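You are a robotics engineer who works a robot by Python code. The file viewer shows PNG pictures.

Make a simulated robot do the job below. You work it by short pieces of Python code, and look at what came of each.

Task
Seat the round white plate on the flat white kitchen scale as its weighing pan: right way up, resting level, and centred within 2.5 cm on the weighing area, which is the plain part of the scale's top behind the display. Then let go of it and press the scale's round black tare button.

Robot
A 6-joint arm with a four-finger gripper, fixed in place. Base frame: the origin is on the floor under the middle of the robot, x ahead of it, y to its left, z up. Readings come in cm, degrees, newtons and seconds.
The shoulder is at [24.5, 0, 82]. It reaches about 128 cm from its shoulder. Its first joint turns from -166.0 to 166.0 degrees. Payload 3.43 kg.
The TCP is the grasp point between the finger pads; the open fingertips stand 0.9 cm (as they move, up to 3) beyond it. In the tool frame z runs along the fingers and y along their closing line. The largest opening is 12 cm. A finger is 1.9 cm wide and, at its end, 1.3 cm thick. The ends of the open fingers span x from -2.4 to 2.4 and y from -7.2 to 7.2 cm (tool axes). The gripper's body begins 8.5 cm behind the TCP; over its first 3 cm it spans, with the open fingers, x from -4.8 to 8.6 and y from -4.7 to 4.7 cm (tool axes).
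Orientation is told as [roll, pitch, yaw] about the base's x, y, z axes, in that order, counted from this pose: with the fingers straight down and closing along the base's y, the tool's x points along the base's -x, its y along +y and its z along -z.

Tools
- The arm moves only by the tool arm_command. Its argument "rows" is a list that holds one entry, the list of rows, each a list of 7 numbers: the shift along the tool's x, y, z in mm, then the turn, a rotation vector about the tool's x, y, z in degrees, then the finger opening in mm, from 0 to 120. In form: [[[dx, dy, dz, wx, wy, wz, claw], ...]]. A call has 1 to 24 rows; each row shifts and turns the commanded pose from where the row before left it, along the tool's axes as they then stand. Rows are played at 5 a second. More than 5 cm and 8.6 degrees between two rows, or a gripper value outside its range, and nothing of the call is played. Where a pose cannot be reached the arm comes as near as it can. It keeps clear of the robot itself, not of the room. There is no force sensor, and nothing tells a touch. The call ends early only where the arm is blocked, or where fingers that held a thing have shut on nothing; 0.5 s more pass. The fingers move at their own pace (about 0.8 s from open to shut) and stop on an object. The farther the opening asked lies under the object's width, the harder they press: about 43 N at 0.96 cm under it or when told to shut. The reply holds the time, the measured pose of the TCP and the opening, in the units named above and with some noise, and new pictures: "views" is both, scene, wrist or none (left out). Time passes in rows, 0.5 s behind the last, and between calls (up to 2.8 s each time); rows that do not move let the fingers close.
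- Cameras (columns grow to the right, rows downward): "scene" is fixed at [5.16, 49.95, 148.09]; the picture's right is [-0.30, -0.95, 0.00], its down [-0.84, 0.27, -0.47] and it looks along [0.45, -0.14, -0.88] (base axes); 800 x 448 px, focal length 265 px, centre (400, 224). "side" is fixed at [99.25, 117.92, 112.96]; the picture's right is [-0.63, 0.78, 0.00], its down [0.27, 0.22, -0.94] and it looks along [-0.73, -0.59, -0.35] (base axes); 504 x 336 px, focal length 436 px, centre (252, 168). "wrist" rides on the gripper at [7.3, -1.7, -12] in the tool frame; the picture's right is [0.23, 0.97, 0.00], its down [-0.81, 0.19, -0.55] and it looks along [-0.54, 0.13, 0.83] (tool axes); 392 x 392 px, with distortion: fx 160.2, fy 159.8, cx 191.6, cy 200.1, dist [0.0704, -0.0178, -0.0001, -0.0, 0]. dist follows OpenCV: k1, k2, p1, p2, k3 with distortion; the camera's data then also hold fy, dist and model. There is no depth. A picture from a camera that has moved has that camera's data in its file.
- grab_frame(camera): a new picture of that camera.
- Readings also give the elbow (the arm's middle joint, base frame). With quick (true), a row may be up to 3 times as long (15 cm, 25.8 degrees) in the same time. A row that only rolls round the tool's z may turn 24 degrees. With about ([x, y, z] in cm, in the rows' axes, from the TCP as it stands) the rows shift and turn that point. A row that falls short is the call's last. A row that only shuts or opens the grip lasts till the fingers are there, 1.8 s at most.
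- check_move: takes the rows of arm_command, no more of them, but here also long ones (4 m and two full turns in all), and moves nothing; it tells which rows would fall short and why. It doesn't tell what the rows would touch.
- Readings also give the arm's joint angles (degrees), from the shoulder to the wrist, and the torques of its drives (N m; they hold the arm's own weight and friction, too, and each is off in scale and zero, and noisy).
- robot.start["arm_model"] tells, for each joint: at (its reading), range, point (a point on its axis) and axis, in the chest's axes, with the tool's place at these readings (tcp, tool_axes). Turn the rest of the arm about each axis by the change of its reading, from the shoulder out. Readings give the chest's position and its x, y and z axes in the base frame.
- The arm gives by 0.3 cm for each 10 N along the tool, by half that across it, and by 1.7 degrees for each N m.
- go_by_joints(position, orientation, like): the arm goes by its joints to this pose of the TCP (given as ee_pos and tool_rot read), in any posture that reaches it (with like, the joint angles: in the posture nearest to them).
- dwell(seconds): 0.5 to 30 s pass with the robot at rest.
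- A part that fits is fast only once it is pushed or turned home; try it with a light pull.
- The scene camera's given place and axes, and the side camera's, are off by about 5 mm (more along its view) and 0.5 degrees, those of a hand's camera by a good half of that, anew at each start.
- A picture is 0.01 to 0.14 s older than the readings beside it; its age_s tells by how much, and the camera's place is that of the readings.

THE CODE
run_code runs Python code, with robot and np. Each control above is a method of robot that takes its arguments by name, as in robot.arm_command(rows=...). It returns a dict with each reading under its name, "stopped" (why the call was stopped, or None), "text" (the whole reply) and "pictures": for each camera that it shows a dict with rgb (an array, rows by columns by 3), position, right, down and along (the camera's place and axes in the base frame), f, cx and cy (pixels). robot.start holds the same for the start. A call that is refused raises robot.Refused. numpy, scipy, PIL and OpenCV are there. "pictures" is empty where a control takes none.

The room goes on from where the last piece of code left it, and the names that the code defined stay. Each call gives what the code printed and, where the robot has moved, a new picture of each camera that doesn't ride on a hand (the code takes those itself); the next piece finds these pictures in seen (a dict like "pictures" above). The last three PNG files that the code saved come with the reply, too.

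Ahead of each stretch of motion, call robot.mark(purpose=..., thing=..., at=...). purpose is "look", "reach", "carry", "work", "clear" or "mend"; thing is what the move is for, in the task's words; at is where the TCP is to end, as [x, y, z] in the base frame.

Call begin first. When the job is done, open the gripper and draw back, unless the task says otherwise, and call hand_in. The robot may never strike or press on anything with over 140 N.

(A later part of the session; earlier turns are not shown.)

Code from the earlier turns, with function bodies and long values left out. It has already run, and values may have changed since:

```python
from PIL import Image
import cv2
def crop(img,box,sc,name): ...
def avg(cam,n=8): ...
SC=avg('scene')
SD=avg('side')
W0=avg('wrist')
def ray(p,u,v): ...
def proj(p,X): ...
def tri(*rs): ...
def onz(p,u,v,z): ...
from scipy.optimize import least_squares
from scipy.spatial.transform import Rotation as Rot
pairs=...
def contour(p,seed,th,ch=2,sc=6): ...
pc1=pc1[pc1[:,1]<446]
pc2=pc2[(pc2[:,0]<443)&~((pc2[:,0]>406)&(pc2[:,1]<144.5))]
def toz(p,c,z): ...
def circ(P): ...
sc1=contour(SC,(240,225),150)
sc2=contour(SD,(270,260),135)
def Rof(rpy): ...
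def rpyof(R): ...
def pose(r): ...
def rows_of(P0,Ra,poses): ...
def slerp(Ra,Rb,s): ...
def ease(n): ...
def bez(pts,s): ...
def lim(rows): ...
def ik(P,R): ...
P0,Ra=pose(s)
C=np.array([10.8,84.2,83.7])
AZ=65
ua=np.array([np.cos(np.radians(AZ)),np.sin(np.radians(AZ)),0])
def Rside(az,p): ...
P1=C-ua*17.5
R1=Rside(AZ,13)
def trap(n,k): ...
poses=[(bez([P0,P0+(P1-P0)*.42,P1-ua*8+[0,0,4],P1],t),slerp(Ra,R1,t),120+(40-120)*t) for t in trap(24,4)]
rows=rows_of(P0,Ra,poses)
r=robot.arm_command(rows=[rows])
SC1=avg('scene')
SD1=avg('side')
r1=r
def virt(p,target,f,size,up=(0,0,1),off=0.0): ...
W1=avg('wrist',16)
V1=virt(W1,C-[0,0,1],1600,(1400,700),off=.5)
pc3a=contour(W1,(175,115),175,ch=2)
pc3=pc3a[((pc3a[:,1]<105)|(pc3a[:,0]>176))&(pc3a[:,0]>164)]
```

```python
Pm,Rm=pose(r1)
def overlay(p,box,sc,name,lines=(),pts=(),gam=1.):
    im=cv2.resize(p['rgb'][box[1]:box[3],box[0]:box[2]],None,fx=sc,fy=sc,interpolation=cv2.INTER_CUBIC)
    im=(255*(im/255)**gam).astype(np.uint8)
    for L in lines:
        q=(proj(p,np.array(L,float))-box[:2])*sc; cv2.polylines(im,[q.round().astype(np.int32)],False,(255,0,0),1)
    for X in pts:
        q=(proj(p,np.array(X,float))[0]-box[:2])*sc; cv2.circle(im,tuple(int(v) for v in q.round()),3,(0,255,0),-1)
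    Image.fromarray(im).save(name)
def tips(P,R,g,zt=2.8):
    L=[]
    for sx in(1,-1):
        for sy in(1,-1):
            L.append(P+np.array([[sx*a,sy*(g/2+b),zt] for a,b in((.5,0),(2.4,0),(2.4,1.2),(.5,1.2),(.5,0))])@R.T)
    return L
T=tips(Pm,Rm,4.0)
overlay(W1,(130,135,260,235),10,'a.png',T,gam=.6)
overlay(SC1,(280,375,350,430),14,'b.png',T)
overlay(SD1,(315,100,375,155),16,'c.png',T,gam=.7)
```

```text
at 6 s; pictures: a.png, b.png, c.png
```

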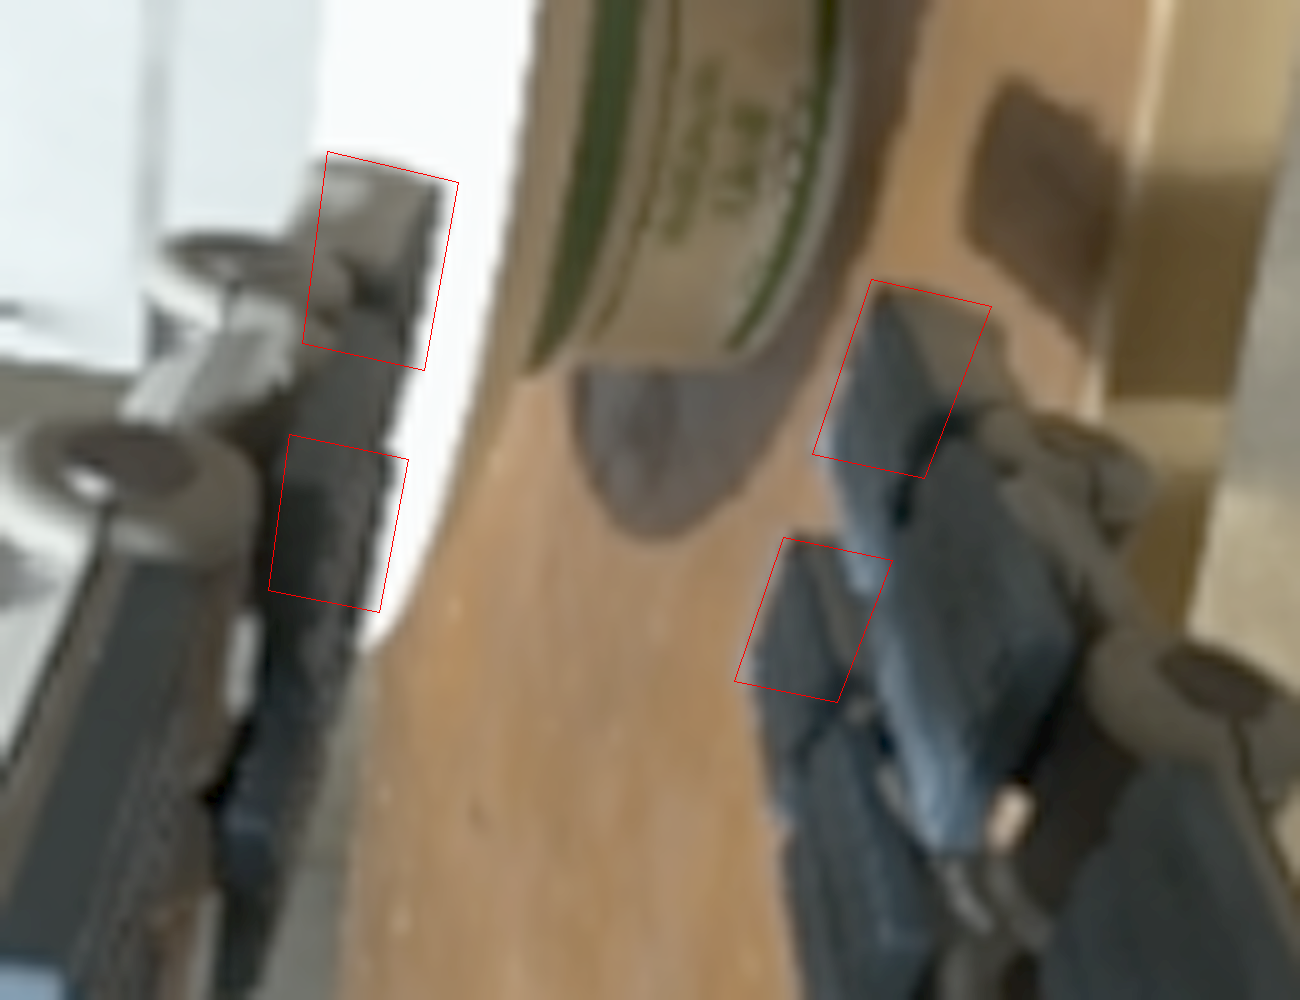

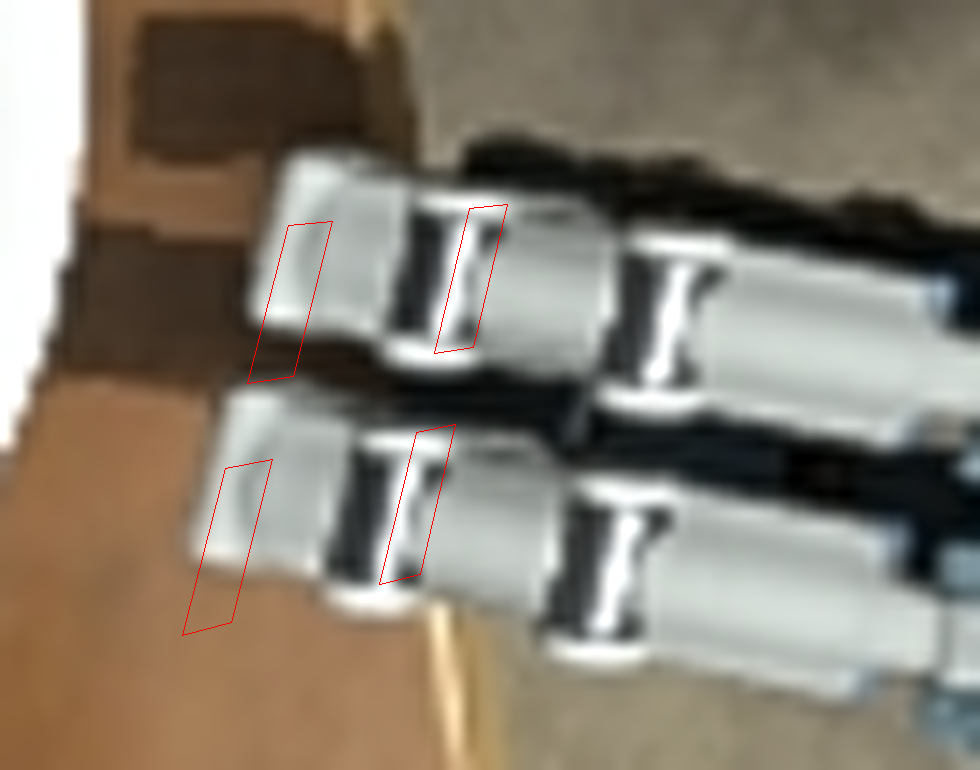

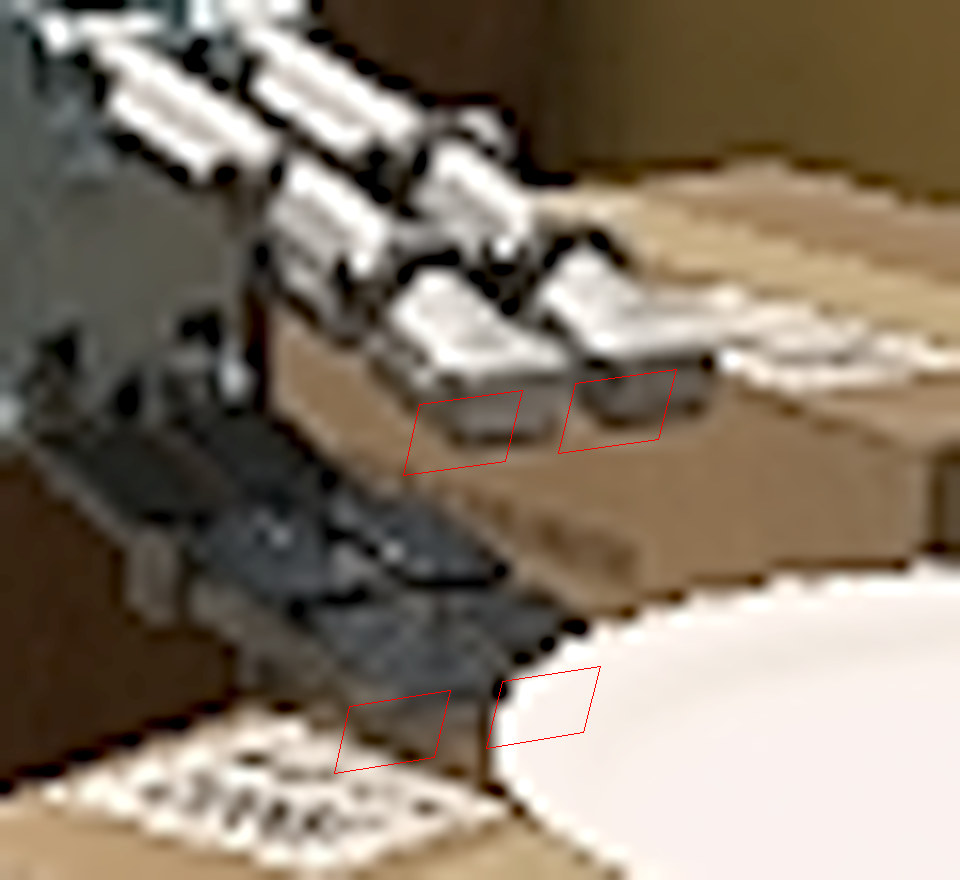

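```python
sc3=contour(W0,(370,195),140); sc3=sc3[sc3[:,0]<389]
def adj(p,e):
    q=dict(p); B=np.c_[p['right'],p['down'],p['along']]; q['position']=p['position']+B@e[:3]
    B2=B@Rot.from_rotvec(e[3:6],degrees=True).as_matrix(); q['right'],q['down'],q['along']=B2.T; return q
def nrm(p,c):
    c=np.array(c,float).reshape(-1,2)
    if 'dist' in p:
        K=np.array([[p['f'],0,p['cx']],[0,p['fy'],p['cy']],[0,0,1]]); return cv2.undistortPoints(c[:,None],K,np.array(p['dist']))[:,0]
    return (c-[p['cx'],p['cy']])/p['f']
def toz(p,c,z):
    n=nrm(p,c); d=p['along']+n[:,:1]*p['right']+n[:,1:]*p['down']; return p['position']+d*((z-p['position'][2])/d[:,2:])
def pixres(p,c,z,sdf):
    d=sdf(toz(p,c,z)); gx=(sdf(toz(p,c+[.05,0],z))-d)/.05; gy=(sdf(toz(p,c+[0,.05],z))-d)/.05; return d/np.hypot(gx,gy)
def rr(cx,cy,w,l,yaw,rc):
    def f(X):
        a=np.radians(yaw); q=np.abs((X[:,:2]-[cx,cy])@np.array([[np.cos(a),-np.sin(a)],[np.sin(a),np.cos(a)]]))-[w/2-rc,l/2-rc]
        return np.linalg.norm(np.maximum(q,0),axis=1)+np.minimum(q.max(1),0)-rc
    return f
names=list(pairs)
x0=np.r_[np.zeros(18),10.2,83.6,83.2,9.9, 54.5,84,17,21.8,0,1.8,78.4, 2.8,4.1, np.concatenate([tri(ray(SC,*a),ray(SD,*b))[0] for a,b in pairs.values()])]
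def res(x,show=False):
    a,b,w0,w1=adj(SC,x[:6]),adj(SD,x[6:12]),adj(W0,x[12:18]),adj(W1,x[12:18])
    o={}
    o['prior']=x[:18]/np.r_[[.4,.4,.7,.4,.4,.4]*2,.2,.2,.3,.3,.3,.3]
    cf=lambda X:np.linalg.norm(X[:,:2]-x[18:20],axis=1)-x[21]
    for k,p,c,bias in(('p1',a,pc1,.1),('p2',b,pc2,.1),('p3',w1,pc3,.1)): o[k]=(pixres(p,c,x[20],cf)-bias)/.35*np.sqrt(6/len(c))
    for k,p,c in(('s1',a,sc1),('s2',b,sc2),('s3',w0,sc3)): o[k]=pixres(p,c,x[28],rr(*x[22:28]))/.4*np.sqrt(6/len(c))
    zt,g=x[29:31]; TT=lambda L:Pm+np.array(L)@Rm.T
    o['f1']=(proj(a,TT([[1.45,-g/2-1.2,zt],[-1.45,-g/2-1.2,zt]]))-(np.array([[270,238],[211,475]])/14+[280,375])).ravel()/.6
    o['f2']=(proj(b,TT([[1.45,-g/2-.62,zt],[-1.45,-g/2-.62,zt]]))-(np.array([[505,407],[658,388]])/16+[315,100])).ravel()/.6
    o['f3']=(proj(w1,TT([[2.4,-g/2,zt],[-.5,-g/2,zt],[2.4,g/2,zt],[.5,g/2,zt],[-.5,g/2,zt],[-2.4,g/2,zt]]))-(np.array([[445,180],[392,452],[877,285],[825,440],[790,537],[745,668]])/10+[130,135])).ravel()/1.
    for i,k in enumerate(names):
        X=x[31+3*i:34+3*i]; o[k]=np.r_[proj(a,X)[0]-pairs[k][0],proj(b,X)[0]-pairs[k][1]]/.4
        if k=='button': o['bw']=(proj(w0,X)[0]-[328.3,210])/.6
    if show:
        for k,v in o.items(): print(k,np.round(np.sum(v**2),2),end='; ')
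    return np.concatenate(list(o.values()))
so=least_squares(res,x0,diff_step=None); xs=so.x; res(xs,True); sd=np.sqrt(np.diag(np.linalg.inv(so.jac.T@so.jac)))
np.set_printoptions(suppress=True,precision=2,linewidth=160)
print('\n',xs[:18].reshape(3,6)); print('plate',xs[18:22],sd[18:22]); print('scale',xs[22:29],sd[22:29]); print(xs[29:31],sd[29:31]); print(xs[31:].reshape(-1,3))
w1=adj(W1,xs[12:18]); C=xs[18:21].copy(); RP=xs[21]
V1=virt(w1,C-[0,0,2],1800,(1400,800),off=.5)
def ring(c,r,z,a0=0,a1=360): t=np.radians(np.linspace(a0,a1,120)); return np.c_[c[0]+r*np.cos(t),c[1]+r*np.sin(t),np.full(120,z)]
overlay(V1,(0,0,1400,800),1,'a.png',[ring(C,RP,C[2])],gam=.6)
v=np.clip((V1['rgb'].astype(float)-[30,25,10])*2.3,0,255).astype(np.uint8); Image.fromarray(v).save('b.png')
```

```text
prior 5.59; p1 1.21; p2 1.94; p3 1.0; s1 1.39; s2 1.0; s3 1.41; f1 0.58; f2 0.43; f3 3.68; button 0.05; bw 0.28; spot 0.05; spot2 0.14; t1 0.0; t2 0.02; 
 [[-0.09  0.24  0.09 -0.63  0.06 -0.1 ]
 [-0.17  0.27 -0.24  0.06 -0.32  0.28]
 [ 0.01  0.07 -0.13 -0.08 -0.03  0.17]]
plate [10.   83.94 82.94  9.97] [0.12 0.17 0.07 0.05]
scale [54.02 83.75 16.98 22.04 -0.13  2.03 77.64] [0.18 0.18 0.1  0.13 0.39 0.23 0.13]
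[2.75 4.22] [0.18 0.09]
[[59.63 75.21 77.89]
 [49.41 82.65 77.79]
 [50.2  75.64 77.8 ]
 [42.32 83.89 75.98]
 [41.1  79.96 75.96]]
at 6 s; pictures: a.png, b.png
```

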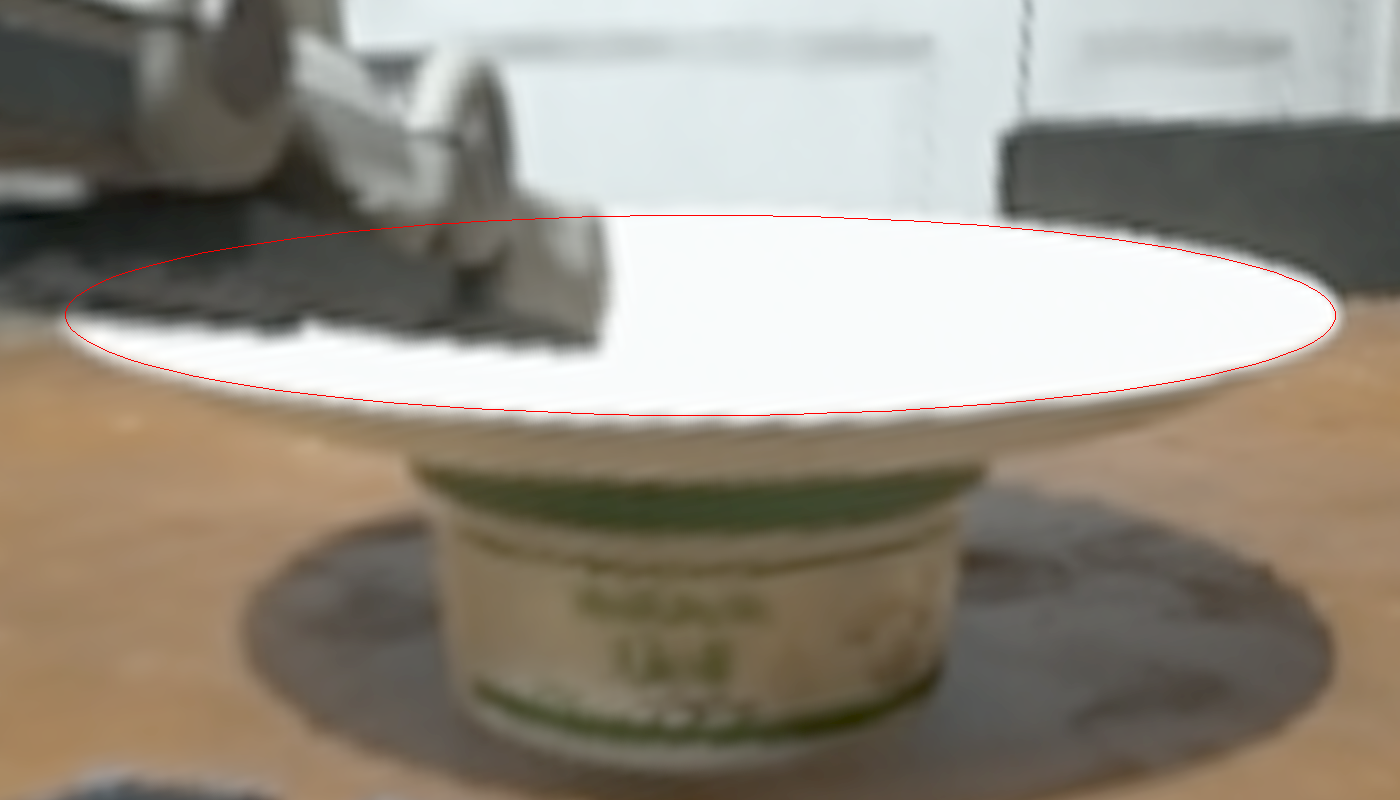

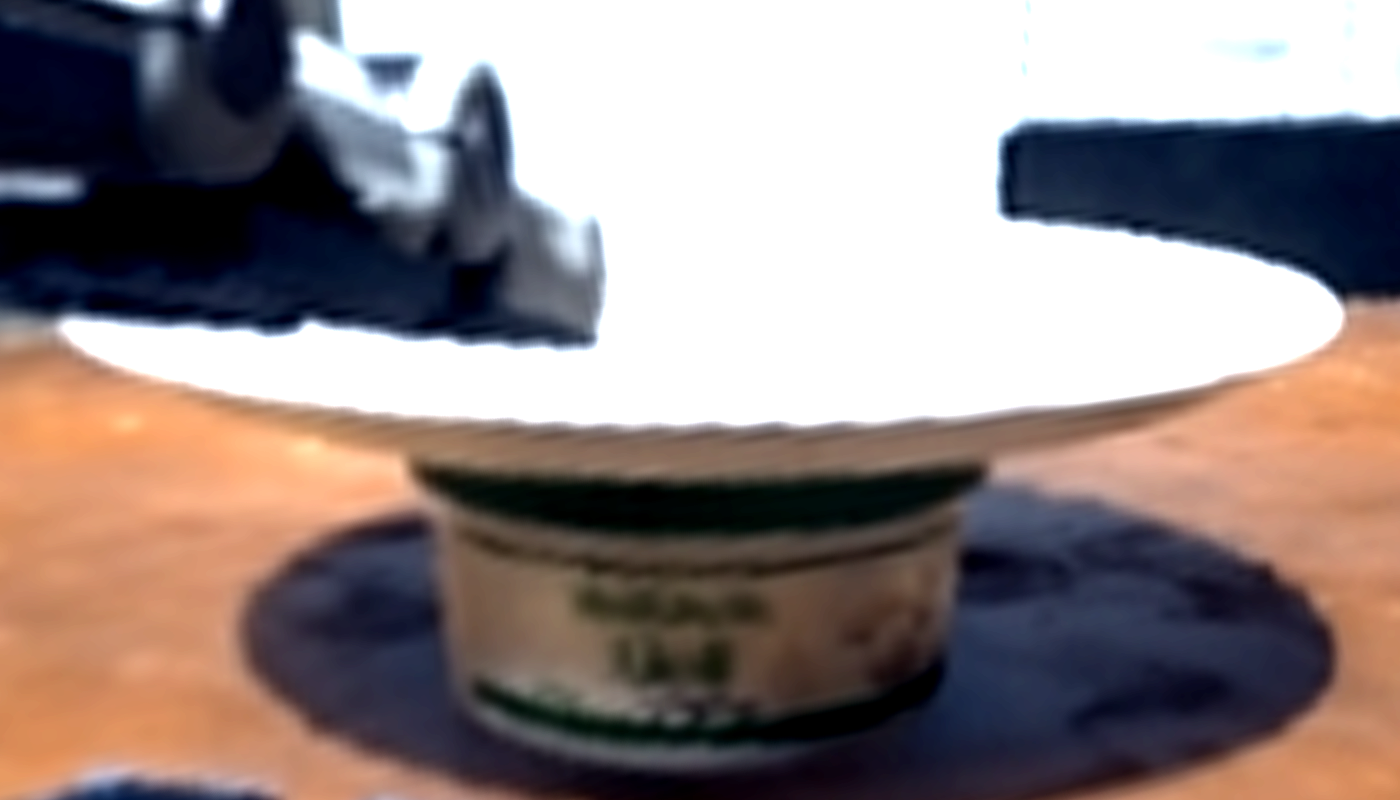

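```python
us=np.array([(1225,386),(1180,410),(1140,431),(1060,452),(990,464),(900,476),(800,483),(700,485),(600,482),(500,475),(415,464),(330,448),(260,428),(200,400)],float)
for z in (82.4,82.2,82,81.8,81.6,81.5,81.4,81.2,81):
    print(z,np.linalg.norm(toz(V1,us,z)[:,:2]-C[:2],axis=1))
cb=np.array([(470,712),(520,742),(600,764),(700,771),(800,761),(880,738),(930,708)],float)
for z in (75.8,76,76.2): print(z,np.linalg.norm(toz(V1,cb,z)[:,:2]-C[:2],axis=1),circ(toz(V1,cb,z)))
gb=np.array([(420,483),(470,507),(550,523),(700,532),(850,521),(930,505),(980,482)],float)
for z in (80.4,80.6,80.8,81): print(z,np.linalg.norm(toz(V1,gb,z)[:,:2]-C[:2],axis=1))
a,b=adj(SC1,xs[:6]),adj(SD1,xs[6:12])
print('scene line',np.linalg.norm(toz(a,np.array([[772,400],[765,510],[735,610],[690,690]])/7+[170,320],C[2]-.4)[:,:2]-C[:2],axis=1))
SDh=avg('side',24); SCh=avg('scene',24)
im=cv2.resize(SDh['rgb'][128:178,338:450].astype(np.float32),None,fx=12,fy=12,interpolation=cv2.INTER_CUBIC)
Image.fromarray(np.clip((im-[228,212,205])*7,0,255).astype(np.uint8)).save('a.png')
im=cv2.resize(SCh['rgb'][330:448,178:296].astype(np.float32),None,fx=8,fy=8,interpolation=cv2.INTER_CUBIC)
Image.fromarray(np.clip((im-240)*16,0,255).astype(np.uint8)).save('b.png')
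```

```text
82.4 [ 9.18  9.52 10.   10.39 10.59 10.84 10.96 10.99 10.92 10.79 10.58 10.27  9.89  9.35]
82.2 [ 8.84  9.02  9.42  9.73  9.89 10.11 10.22 10.25 10.18 10.07  9.88  9.62  9.31  8.91]
82 [8.6  8.59 8.88 9.09 9.21 9.39 9.48 9.5  9.44 9.35 9.19 8.99 8.78 8.56]
81.8 [8.47 8.25 8.4  8.49 8.55 8.68 8.74 8.75 8.7  8.63 8.52 8.4  8.3  8.3 ]
81.6 [8.46 7.99 7.99 7.92 7.91 7.98 8.01 8.   7.96 7.93 7.87 7.86 7.9  8.14]
81.5 [8.5  7.91 7.81 7.66 7.6  7.63 7.64 7.63 7.59 7.58 7.56 7.61 7.73 8.1 ]
81.4 [8.57 7.84 7.65 7.41 7.29 7.29 7.27 7.26 7.22 7.24 7.26 7.37 7.58 8.09]
81.2 [8.79 7.8  7.4  6.95 6.72 6.62 6.54 6.51 6.49 6.57 6.68 6.94 7.36 8.16]
81 [9.11 7.87 7.25 6.57 6.2  5.97 5.82 5.76 5.77 5.92 6.15 6.59 7.23 8.34]
75.8 [4.03 3.75 3.6  3.5  3.5  3.66 4.  ] (array([10.07, 84.74]), np.float64(4.27), np.float64(0.029))
76 [4.13 4.03 4.   3.95 3.9  3.93 4.08] (array([ 9.99, 84.22]), np.float64(4.2), np.float64(0.029))
76.2 [4.28 4.34 4.41 4.4  4.31 4.23 4.22] (array([ 9.9, 83.7]), np.float64(4.12), np.float64(0.028))
80.4 [5.42 5.77 5.94 6.   5.85 5.69 5.39]
80.6 [5.83 6.32 6.57 6.67 6.48 6.24 5.8 ]
80.8 [6.31 6.9  7.21 7.35 7.12 6.82 6.27]
81 [6.84 7.51 7.86 8.03 7.77 7.42 6.8 ]
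scene line [8.71 8.7  8.78 8.78]
at 6 s; pictures: a.png, b.png
```

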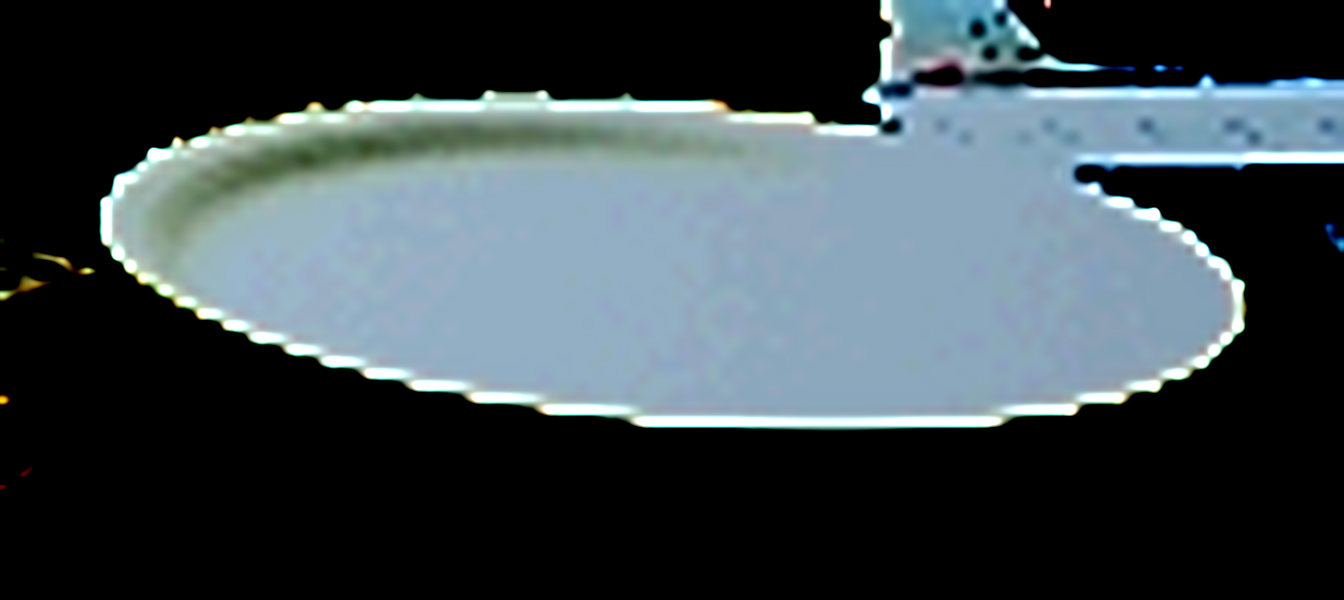

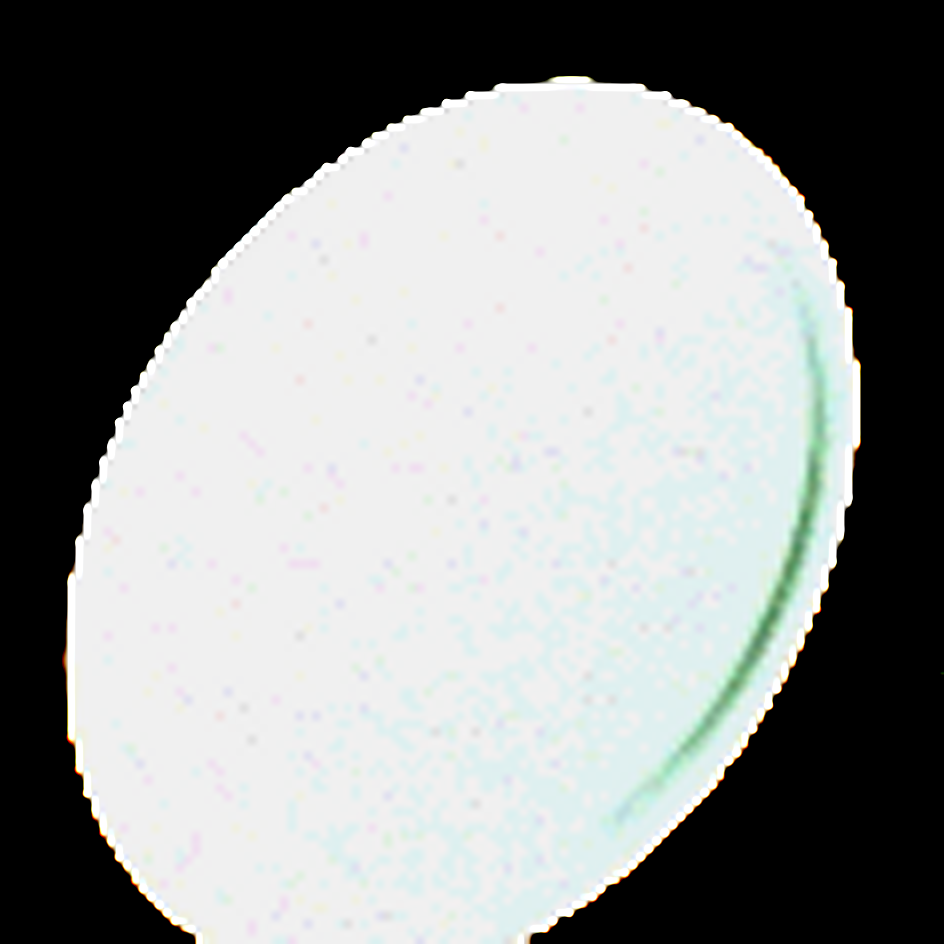

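```python
PG=C-ua*10.5; PG[2]=83.3; RG=Rside(AZ,28)
Pm,Rm=pose(r1)
poses=[(bez([Pm,PG-RG[:,2]*2.5,PG],t),slerp(Rm,RG,min(1,t*1.05)),40+(26-40)*t) for t in ease(8)]
rows=rows_of(Pm,Rm,poses); print(lim(rows),PG,rpyof(RG))
robot.mark(purpose='reach',thing='round white plate',at=PG.round(1).tolist())
r=robot.arm_command(rows=[rows]); print(r['text'],r['stopped']); r2=r
W2=avg('wrist',12); SC2=avg('scene'); SD2=avg('side')
w2=adj(W2,xs[12:18]); P2,R2=pose(r2)
V2=virt(w2,C-ua*4,900,(1400,700),off=.5)
overlay(V2,(0,0,1400,700),1,'a.png',[ring(C,RP,C[2])]+tips(P2,R2,r['opening']+.1,2.8),gam=.6)
overlay(adj(SD2,xs[6:12]),(300,85,460,205),7,'b.png',[],gam=.8)
overlay(adj(SC2,xs[:6]),(170,330,380,448),6,'c.png',[],gam=1)
```

```text
(np.float64(13.6), np.float64(3.0)) [ 5.56 74.43 83.3 ] [-62.   0. 155.]
time_s: 7.9
ee_pos: [5.59, 74.5, 83.3]
tool_rot: [-62.1, 0.2, 154.9]
opening: 2.78
joint angles: [-118.0, 26.2, 0.0, 136.6, -56.9, 58.2, -20.0]
joint torques: [-0.3, -28.5, 0.02, -15.41, -1.67, -0.64, 0.09]
elbow: [14.1, 19.33, 126.77]
joints allow a turn about the tool's z of: [190.0, -150.0]
chest position: [25.62, -0.05, 81.65]
chest axes: [[0.9999, 0.0, -0.0131], [0.0, 1.0, -0.0001], [0.0131, 0.0001, 0.9999]] None
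at 8 s; pictures: scene, side, a.png, b.png, c.png
```

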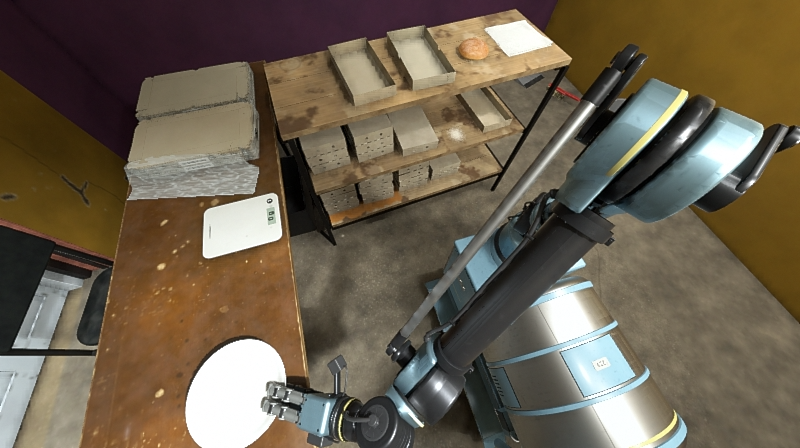

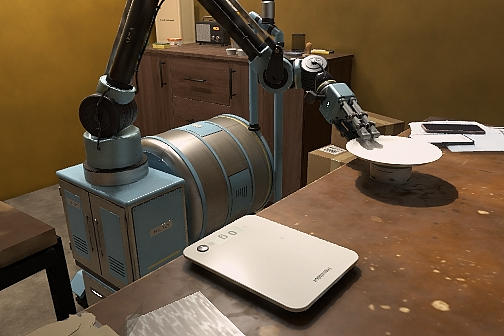

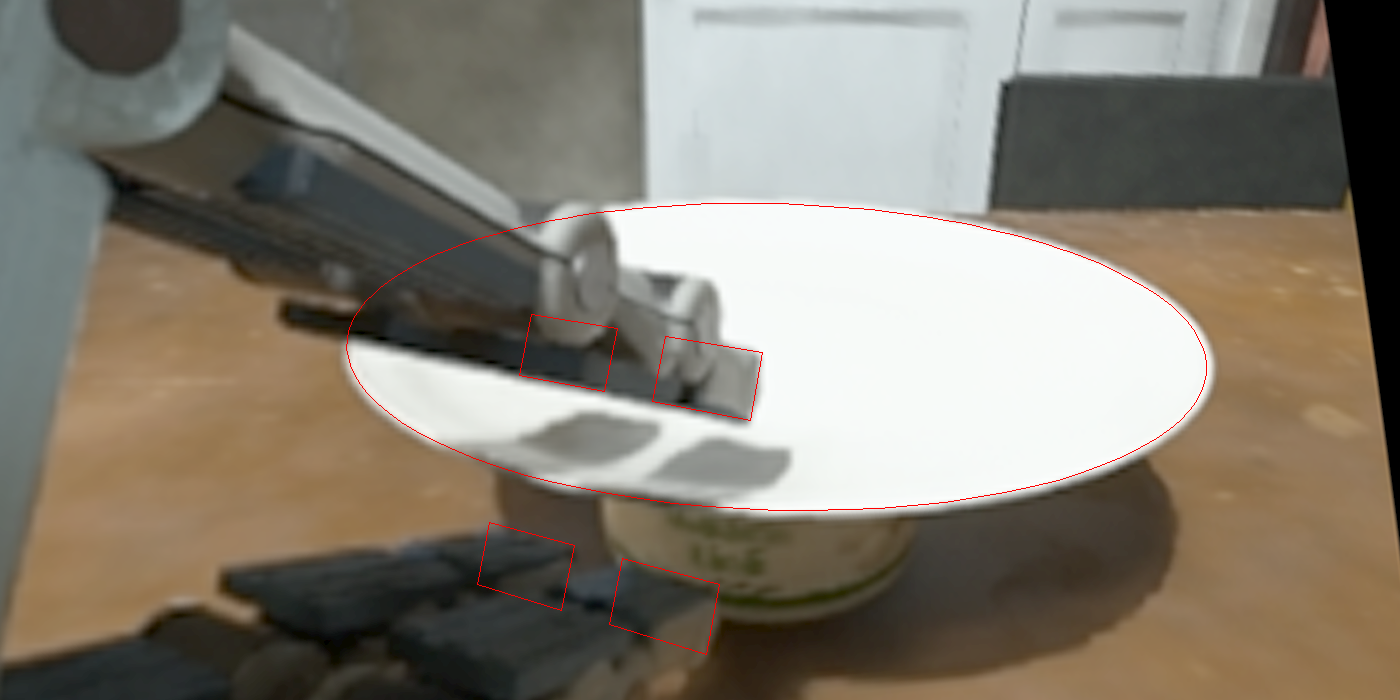

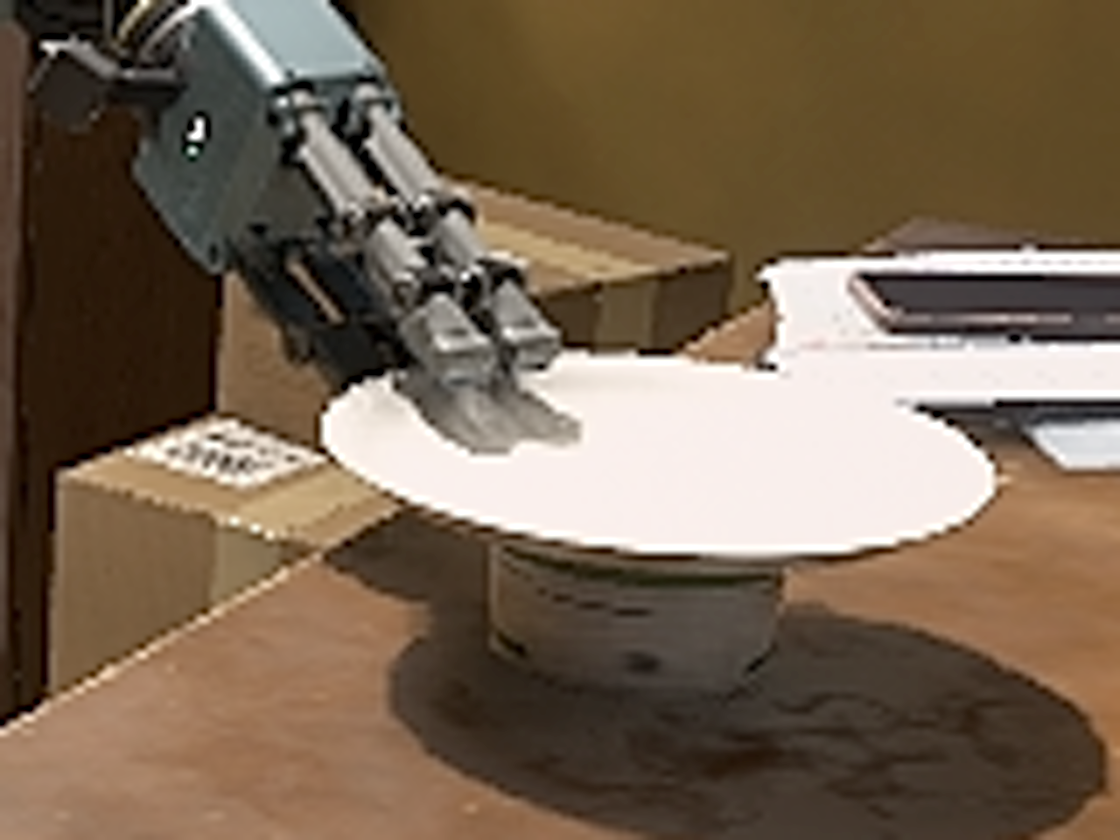

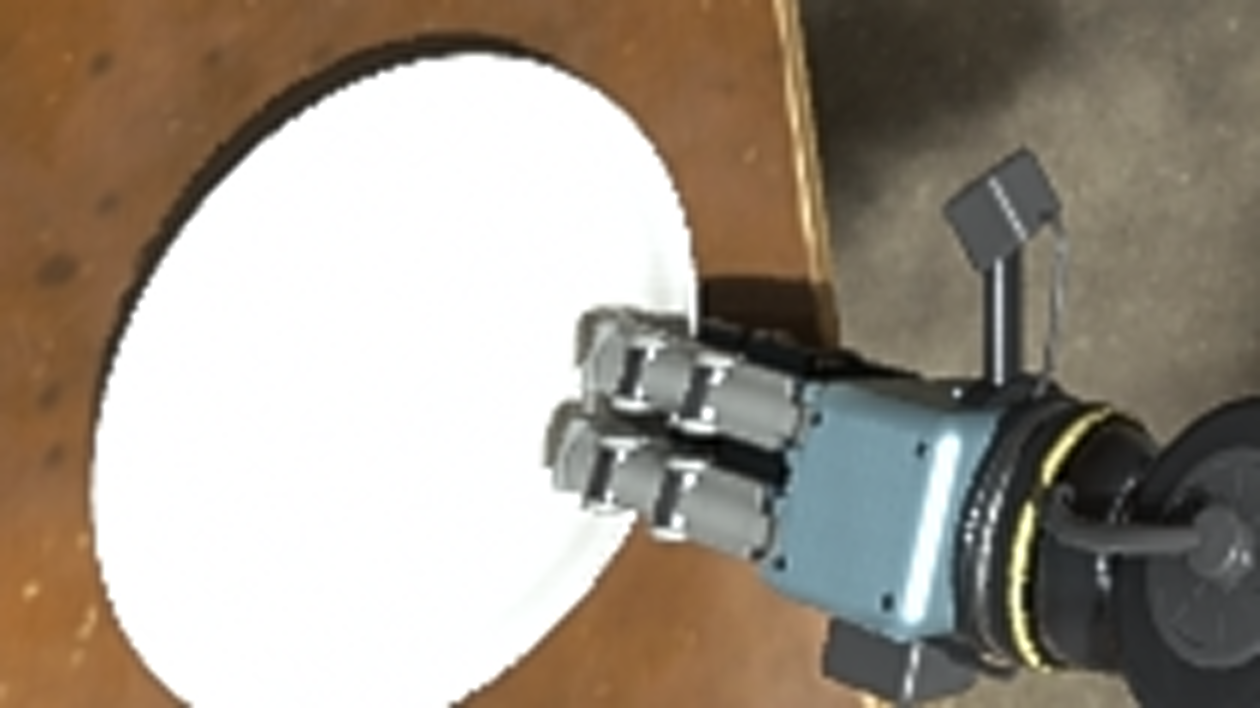

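```python
robot.mark(purpose='reach',thing='round white plate',at=PG.round(1).tolist())
r=robot.arm_command(rows=[[[0,0,0,0,0,0,14],[0,0,0,0,0,0,0]]]); print(r['text'],r['stopped']); r3=r
W3=avg('wrist',12); SC3=avg('scene'); SD3=avg('side')
w3=adj(W3,xs[12:18]); P3,R3=pose(r3)
V3=virt(w3,C-ua*4,900,(1400,700),off=.5)
overlay(V3,(0,0,1400,700),1,'a.png',[ring(C,RP,C[2])]+tips(P3,R3,r['opening']+.1,2.8),gam=.6)
overlay(adj(SD3,xs[6:12]),(300,85,460,205),7,'b.png',[ring(C,RP,C[2])],gam=.8)
```

```text
time_s: 8.8
ee_pos: [5.6, 74.55, 83.28]
tool_rot: [-62.0, 0.0, 154.9]
opening: 0.56
joint angles: [-117.9, 26.2, 0.0, 136.7, -57.0, 58.1, -19.8]
joint torques: [-1.55, -28.34, 0.58, -15.53, -1.19, -0.32, -0.02]
elbow: [14.2, 19.59, 126.98]
joints allow a turn about the tool's z of: [190.0, -150.0]
chest position: [25.62, -0.05, 81.65]
chest axes: [[0.9999, 0.0, -0.0131], [0.0, 1.0, 0.0], [0.0131, 0.0, 0.9999]] None
at 9 s; pictures: scene, side, a.png, b.png
```

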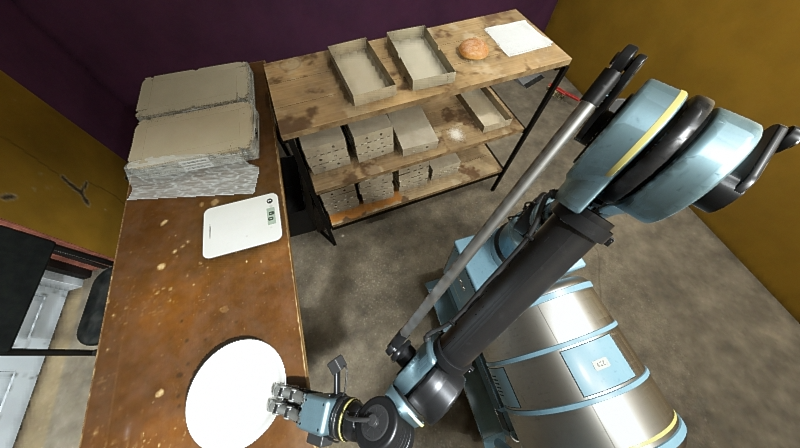

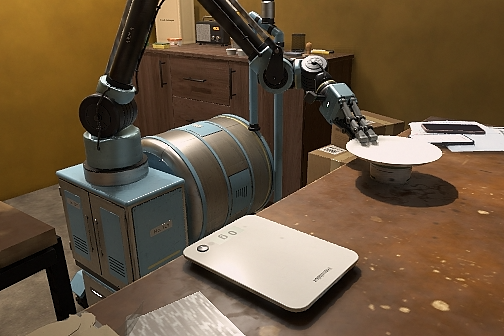

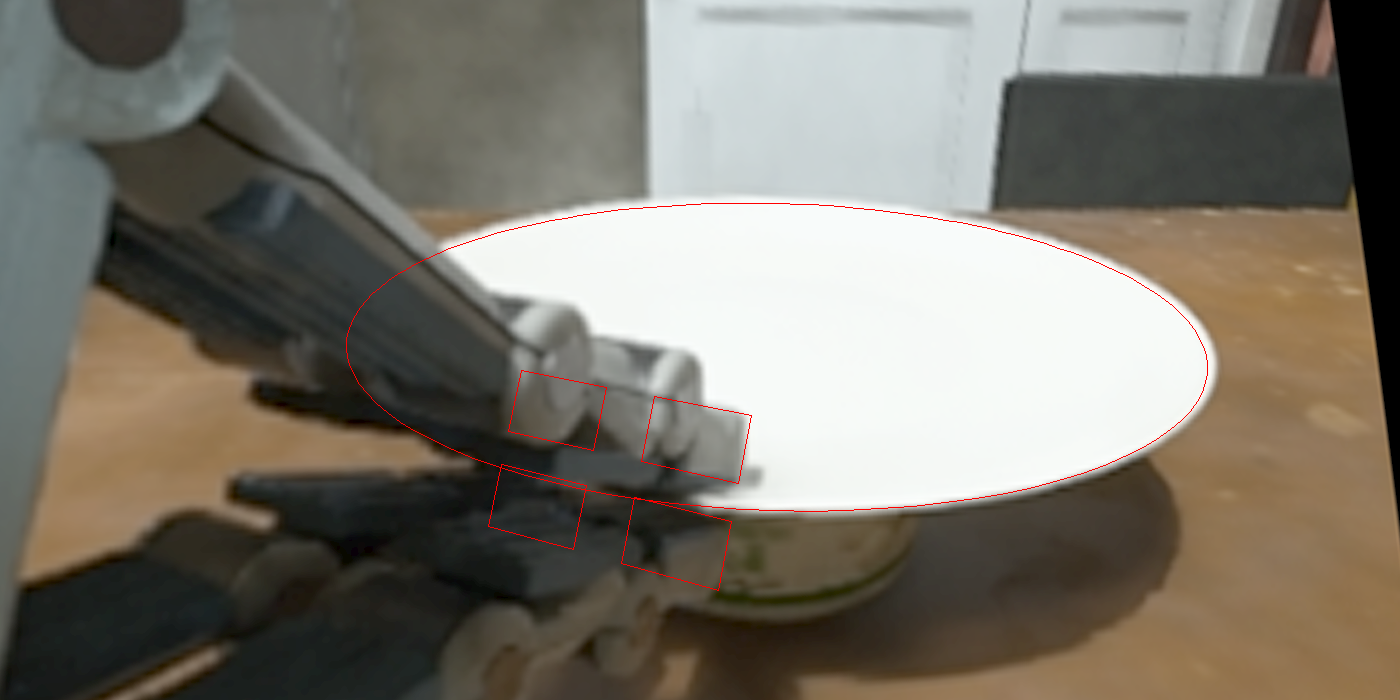

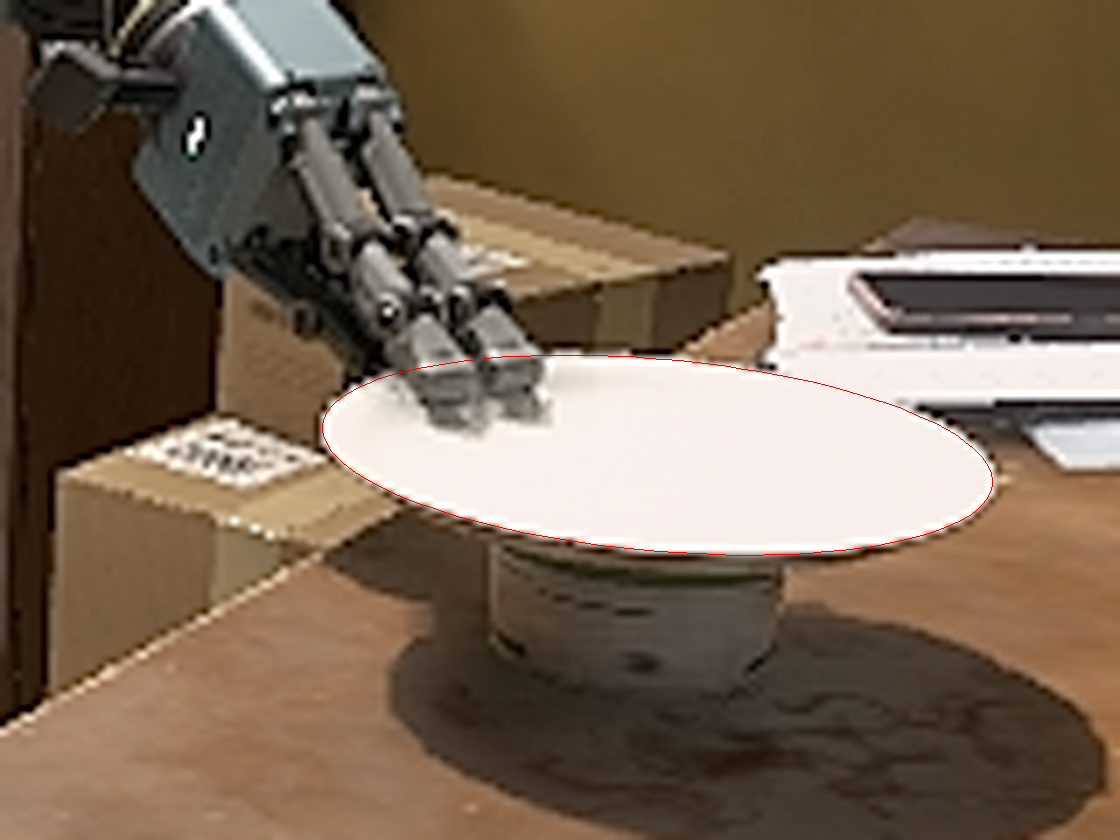

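```python
cP,cR=PG.copy(),RG.copy()
def play(poses,**k):
    global cP,cR
    rows=rows_of(cP,cR,poses); print(lim(rows)); r=robot.arm_command(rows=[rows],**k); cP,cR=poses[-1][:2]
    print('\n'.join(r['text'].split('\n')[:6]),r['stopped']); return r
PL=PG+[0.5,0,4.5]
robot.mark(purpose='carry',thing='round white plate',at=PL.round(1).tolist())
r=r4=play([(bez([PG,PG+[0,0,2.3],PL],t),RG,0) for t in ease(5)])
W4=avg('wrist',12); SC4=avg('scene'); SD4=avg('side')
w4=adj(W4,xs[12:18]); P4,R4=pose(r4); C4=C+P4-P3
V4=virt(w4,C4-ua*4,900,(1400,700),off=.5)
overlay(V4,(0,0,1400,700),1,'a.png',[ring(C4,RP,C4[2])]+tips(P4,R4,r['opening']+.1,2.8),gam=.6)
overlay(adj(SD4,xs[6:12]),(300,70,460,205),7,'b.png',[ring(C4,RP,C4[2])],gam=.8)
```

```text
(np.float64(14.0), np.float64(0.0))
time_s: 10.3
ee_pos: [6.31, 74.39, 87.76]
tool_rot: [-61.6, -0.1, 155.0]
opening: 0.56
joint angles: [-117.5, 22.1, 0.0, 131.0, -56.3, 57.8, -20.3]
joint torques: [-0.83, -29.08, 0.39, -18.71, -2.28, -0.91, -0.07] None
at 10 s; pictures: scene, side, a.png, b.png
```

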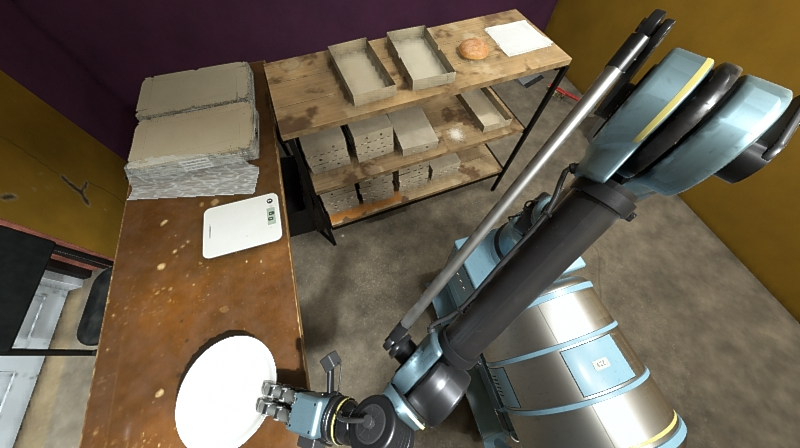

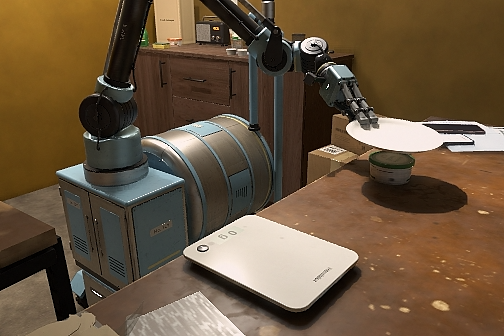

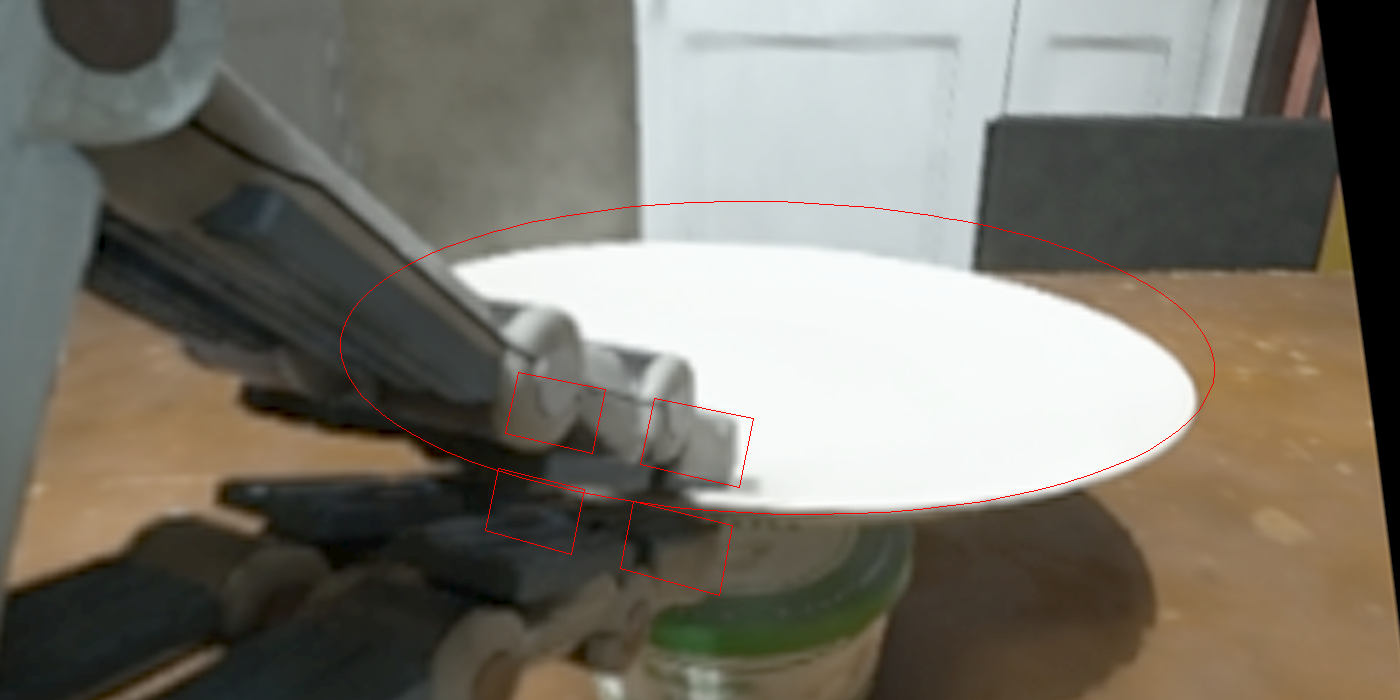

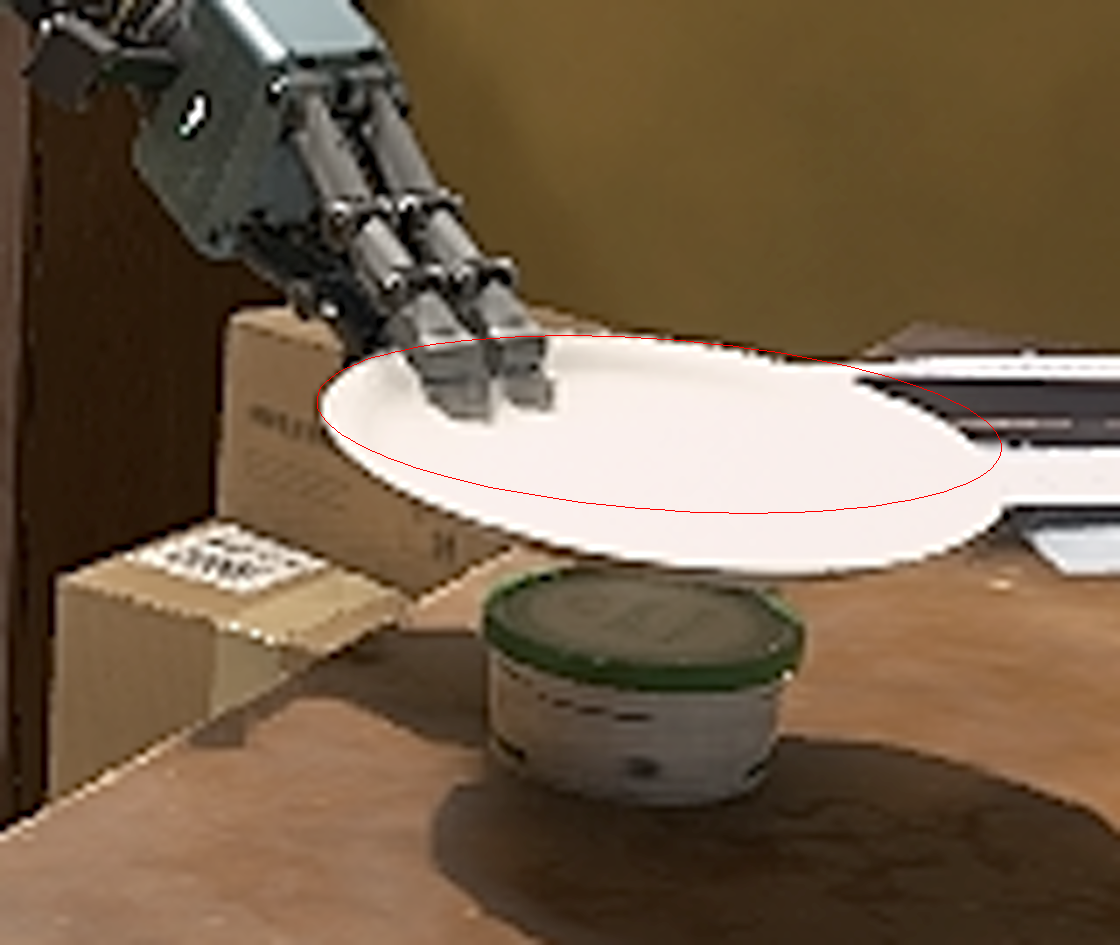

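```python
def ring3(x,n=720):
    t=np.linspace(0,2*np.pi,n); Rr=Rot.from_rotvec([x[3],x[4],0],degrees=True).as_matrix()
    return x[:3]+RP*np.c_[np.cos(t),np.sin(t),0*t]@Rr.T
def fitplate(obs,x0):
    def f(x):
        out=[]; X=ring3(x,360)
        for p,c,bias in obs:
            q=proj(p,X).astype(np.float64); A=q[:-1]; D=q[1:]-A
            t=np.clip(((c[:,None]-A)*D).sum(2)/(D**2).sum(1),0,1); E=c[:,None]-A-t[...,None]*D; d=np.linalg.norm(E,axis=2); i=d.argmin(1)
            e=E[np.arange(len(c)),i]; nn=np.c_[D[i,1],-D[i,0]]; nn/=np.linalg.norm(nn,axis=1)[:,None]; nn*=np.sign(((A[i]-q.mean(0))*nn).sum(1))[:,None]
            out.append((e*nn).sum(1)-bias)
        return np.concatenate(out)
    x=np.array(x0,float)
    for fs in(2,.4): x=least_squares(f,x,loss='cauchy',f_scale=fs,x_scale=[1,1,1,5,5]).x
    return x,np.mean(np.abs(f(x))<.6)
def plate_now(SCx,SDx,Wx,guess):
    a,b,w=adj(SCx,xs[:6]),adj(SDx,xs[6:12]),adj(Wx,xs[12:18]); g=np.array(guess[:3],float)
    obs=[(a,contour(a,proj(a,g)[0],170),.1),(b,contour(b,proj(b,g)[0],150),.1),(w,contour(w,proj(w,g)[0]-[0,15],175),.4)]
    return fitplate(obs,guess)
x4,q=plate_now(SC4,SD4,W4,[*(C4-[0,0,1]),-5,2.5]); print(x4,q,np.hypot(*x4[3:]), 'in tool',R4.T@(x4[:3]-P4))
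b=adj(SD4,xs[6:12])
lid=np.array([[484,603],[500,632],[560,656],[640,670],[720,671],[780,657],[803,633],[775,597],[520,575]])/7+[300,70]
for z in(80.8,81,81.2,81.4): print(z,circ(toz(b,lid,z)))
r=robot.dwell(seconds=0.5); r5=r
W5=avg('wrist',8); SC5=avg('scene'); SD5=avg('side')
x5,q=plate_now(SC5,SD5,W5,x4); print(x5,q,np.hypot(*x5[3:]),r['opening'],r['time_s'])
crop(W5['rgb'],(120,90,300,290),6,'a.png')
```

```text
[10.5  83.95 86.59 -4.94  2.51] 0.39602649006622515 5.53974924519779 in tool [-0.24 -3.94  9.74]
80.8 (array([10.18, 84.06]), np.float64(4.95), np.float64(0.108))
81 (array([10.74, 84.27]), np.float64(4.92), np.float64(0.107))
81.2 (array([11.3 , 84.48]), np.float64(4.89), np.float64(0.107))
81.4 (array([11.86, 84.7 ]), np.float64(4.86), np.float64(0.106))
[10.5  83.97 86.57 -4.85  2.55] 0.3929273084479371 5.480162799139153 0.56 10.8
at 11 s; pictures: scene, side, a.png
```

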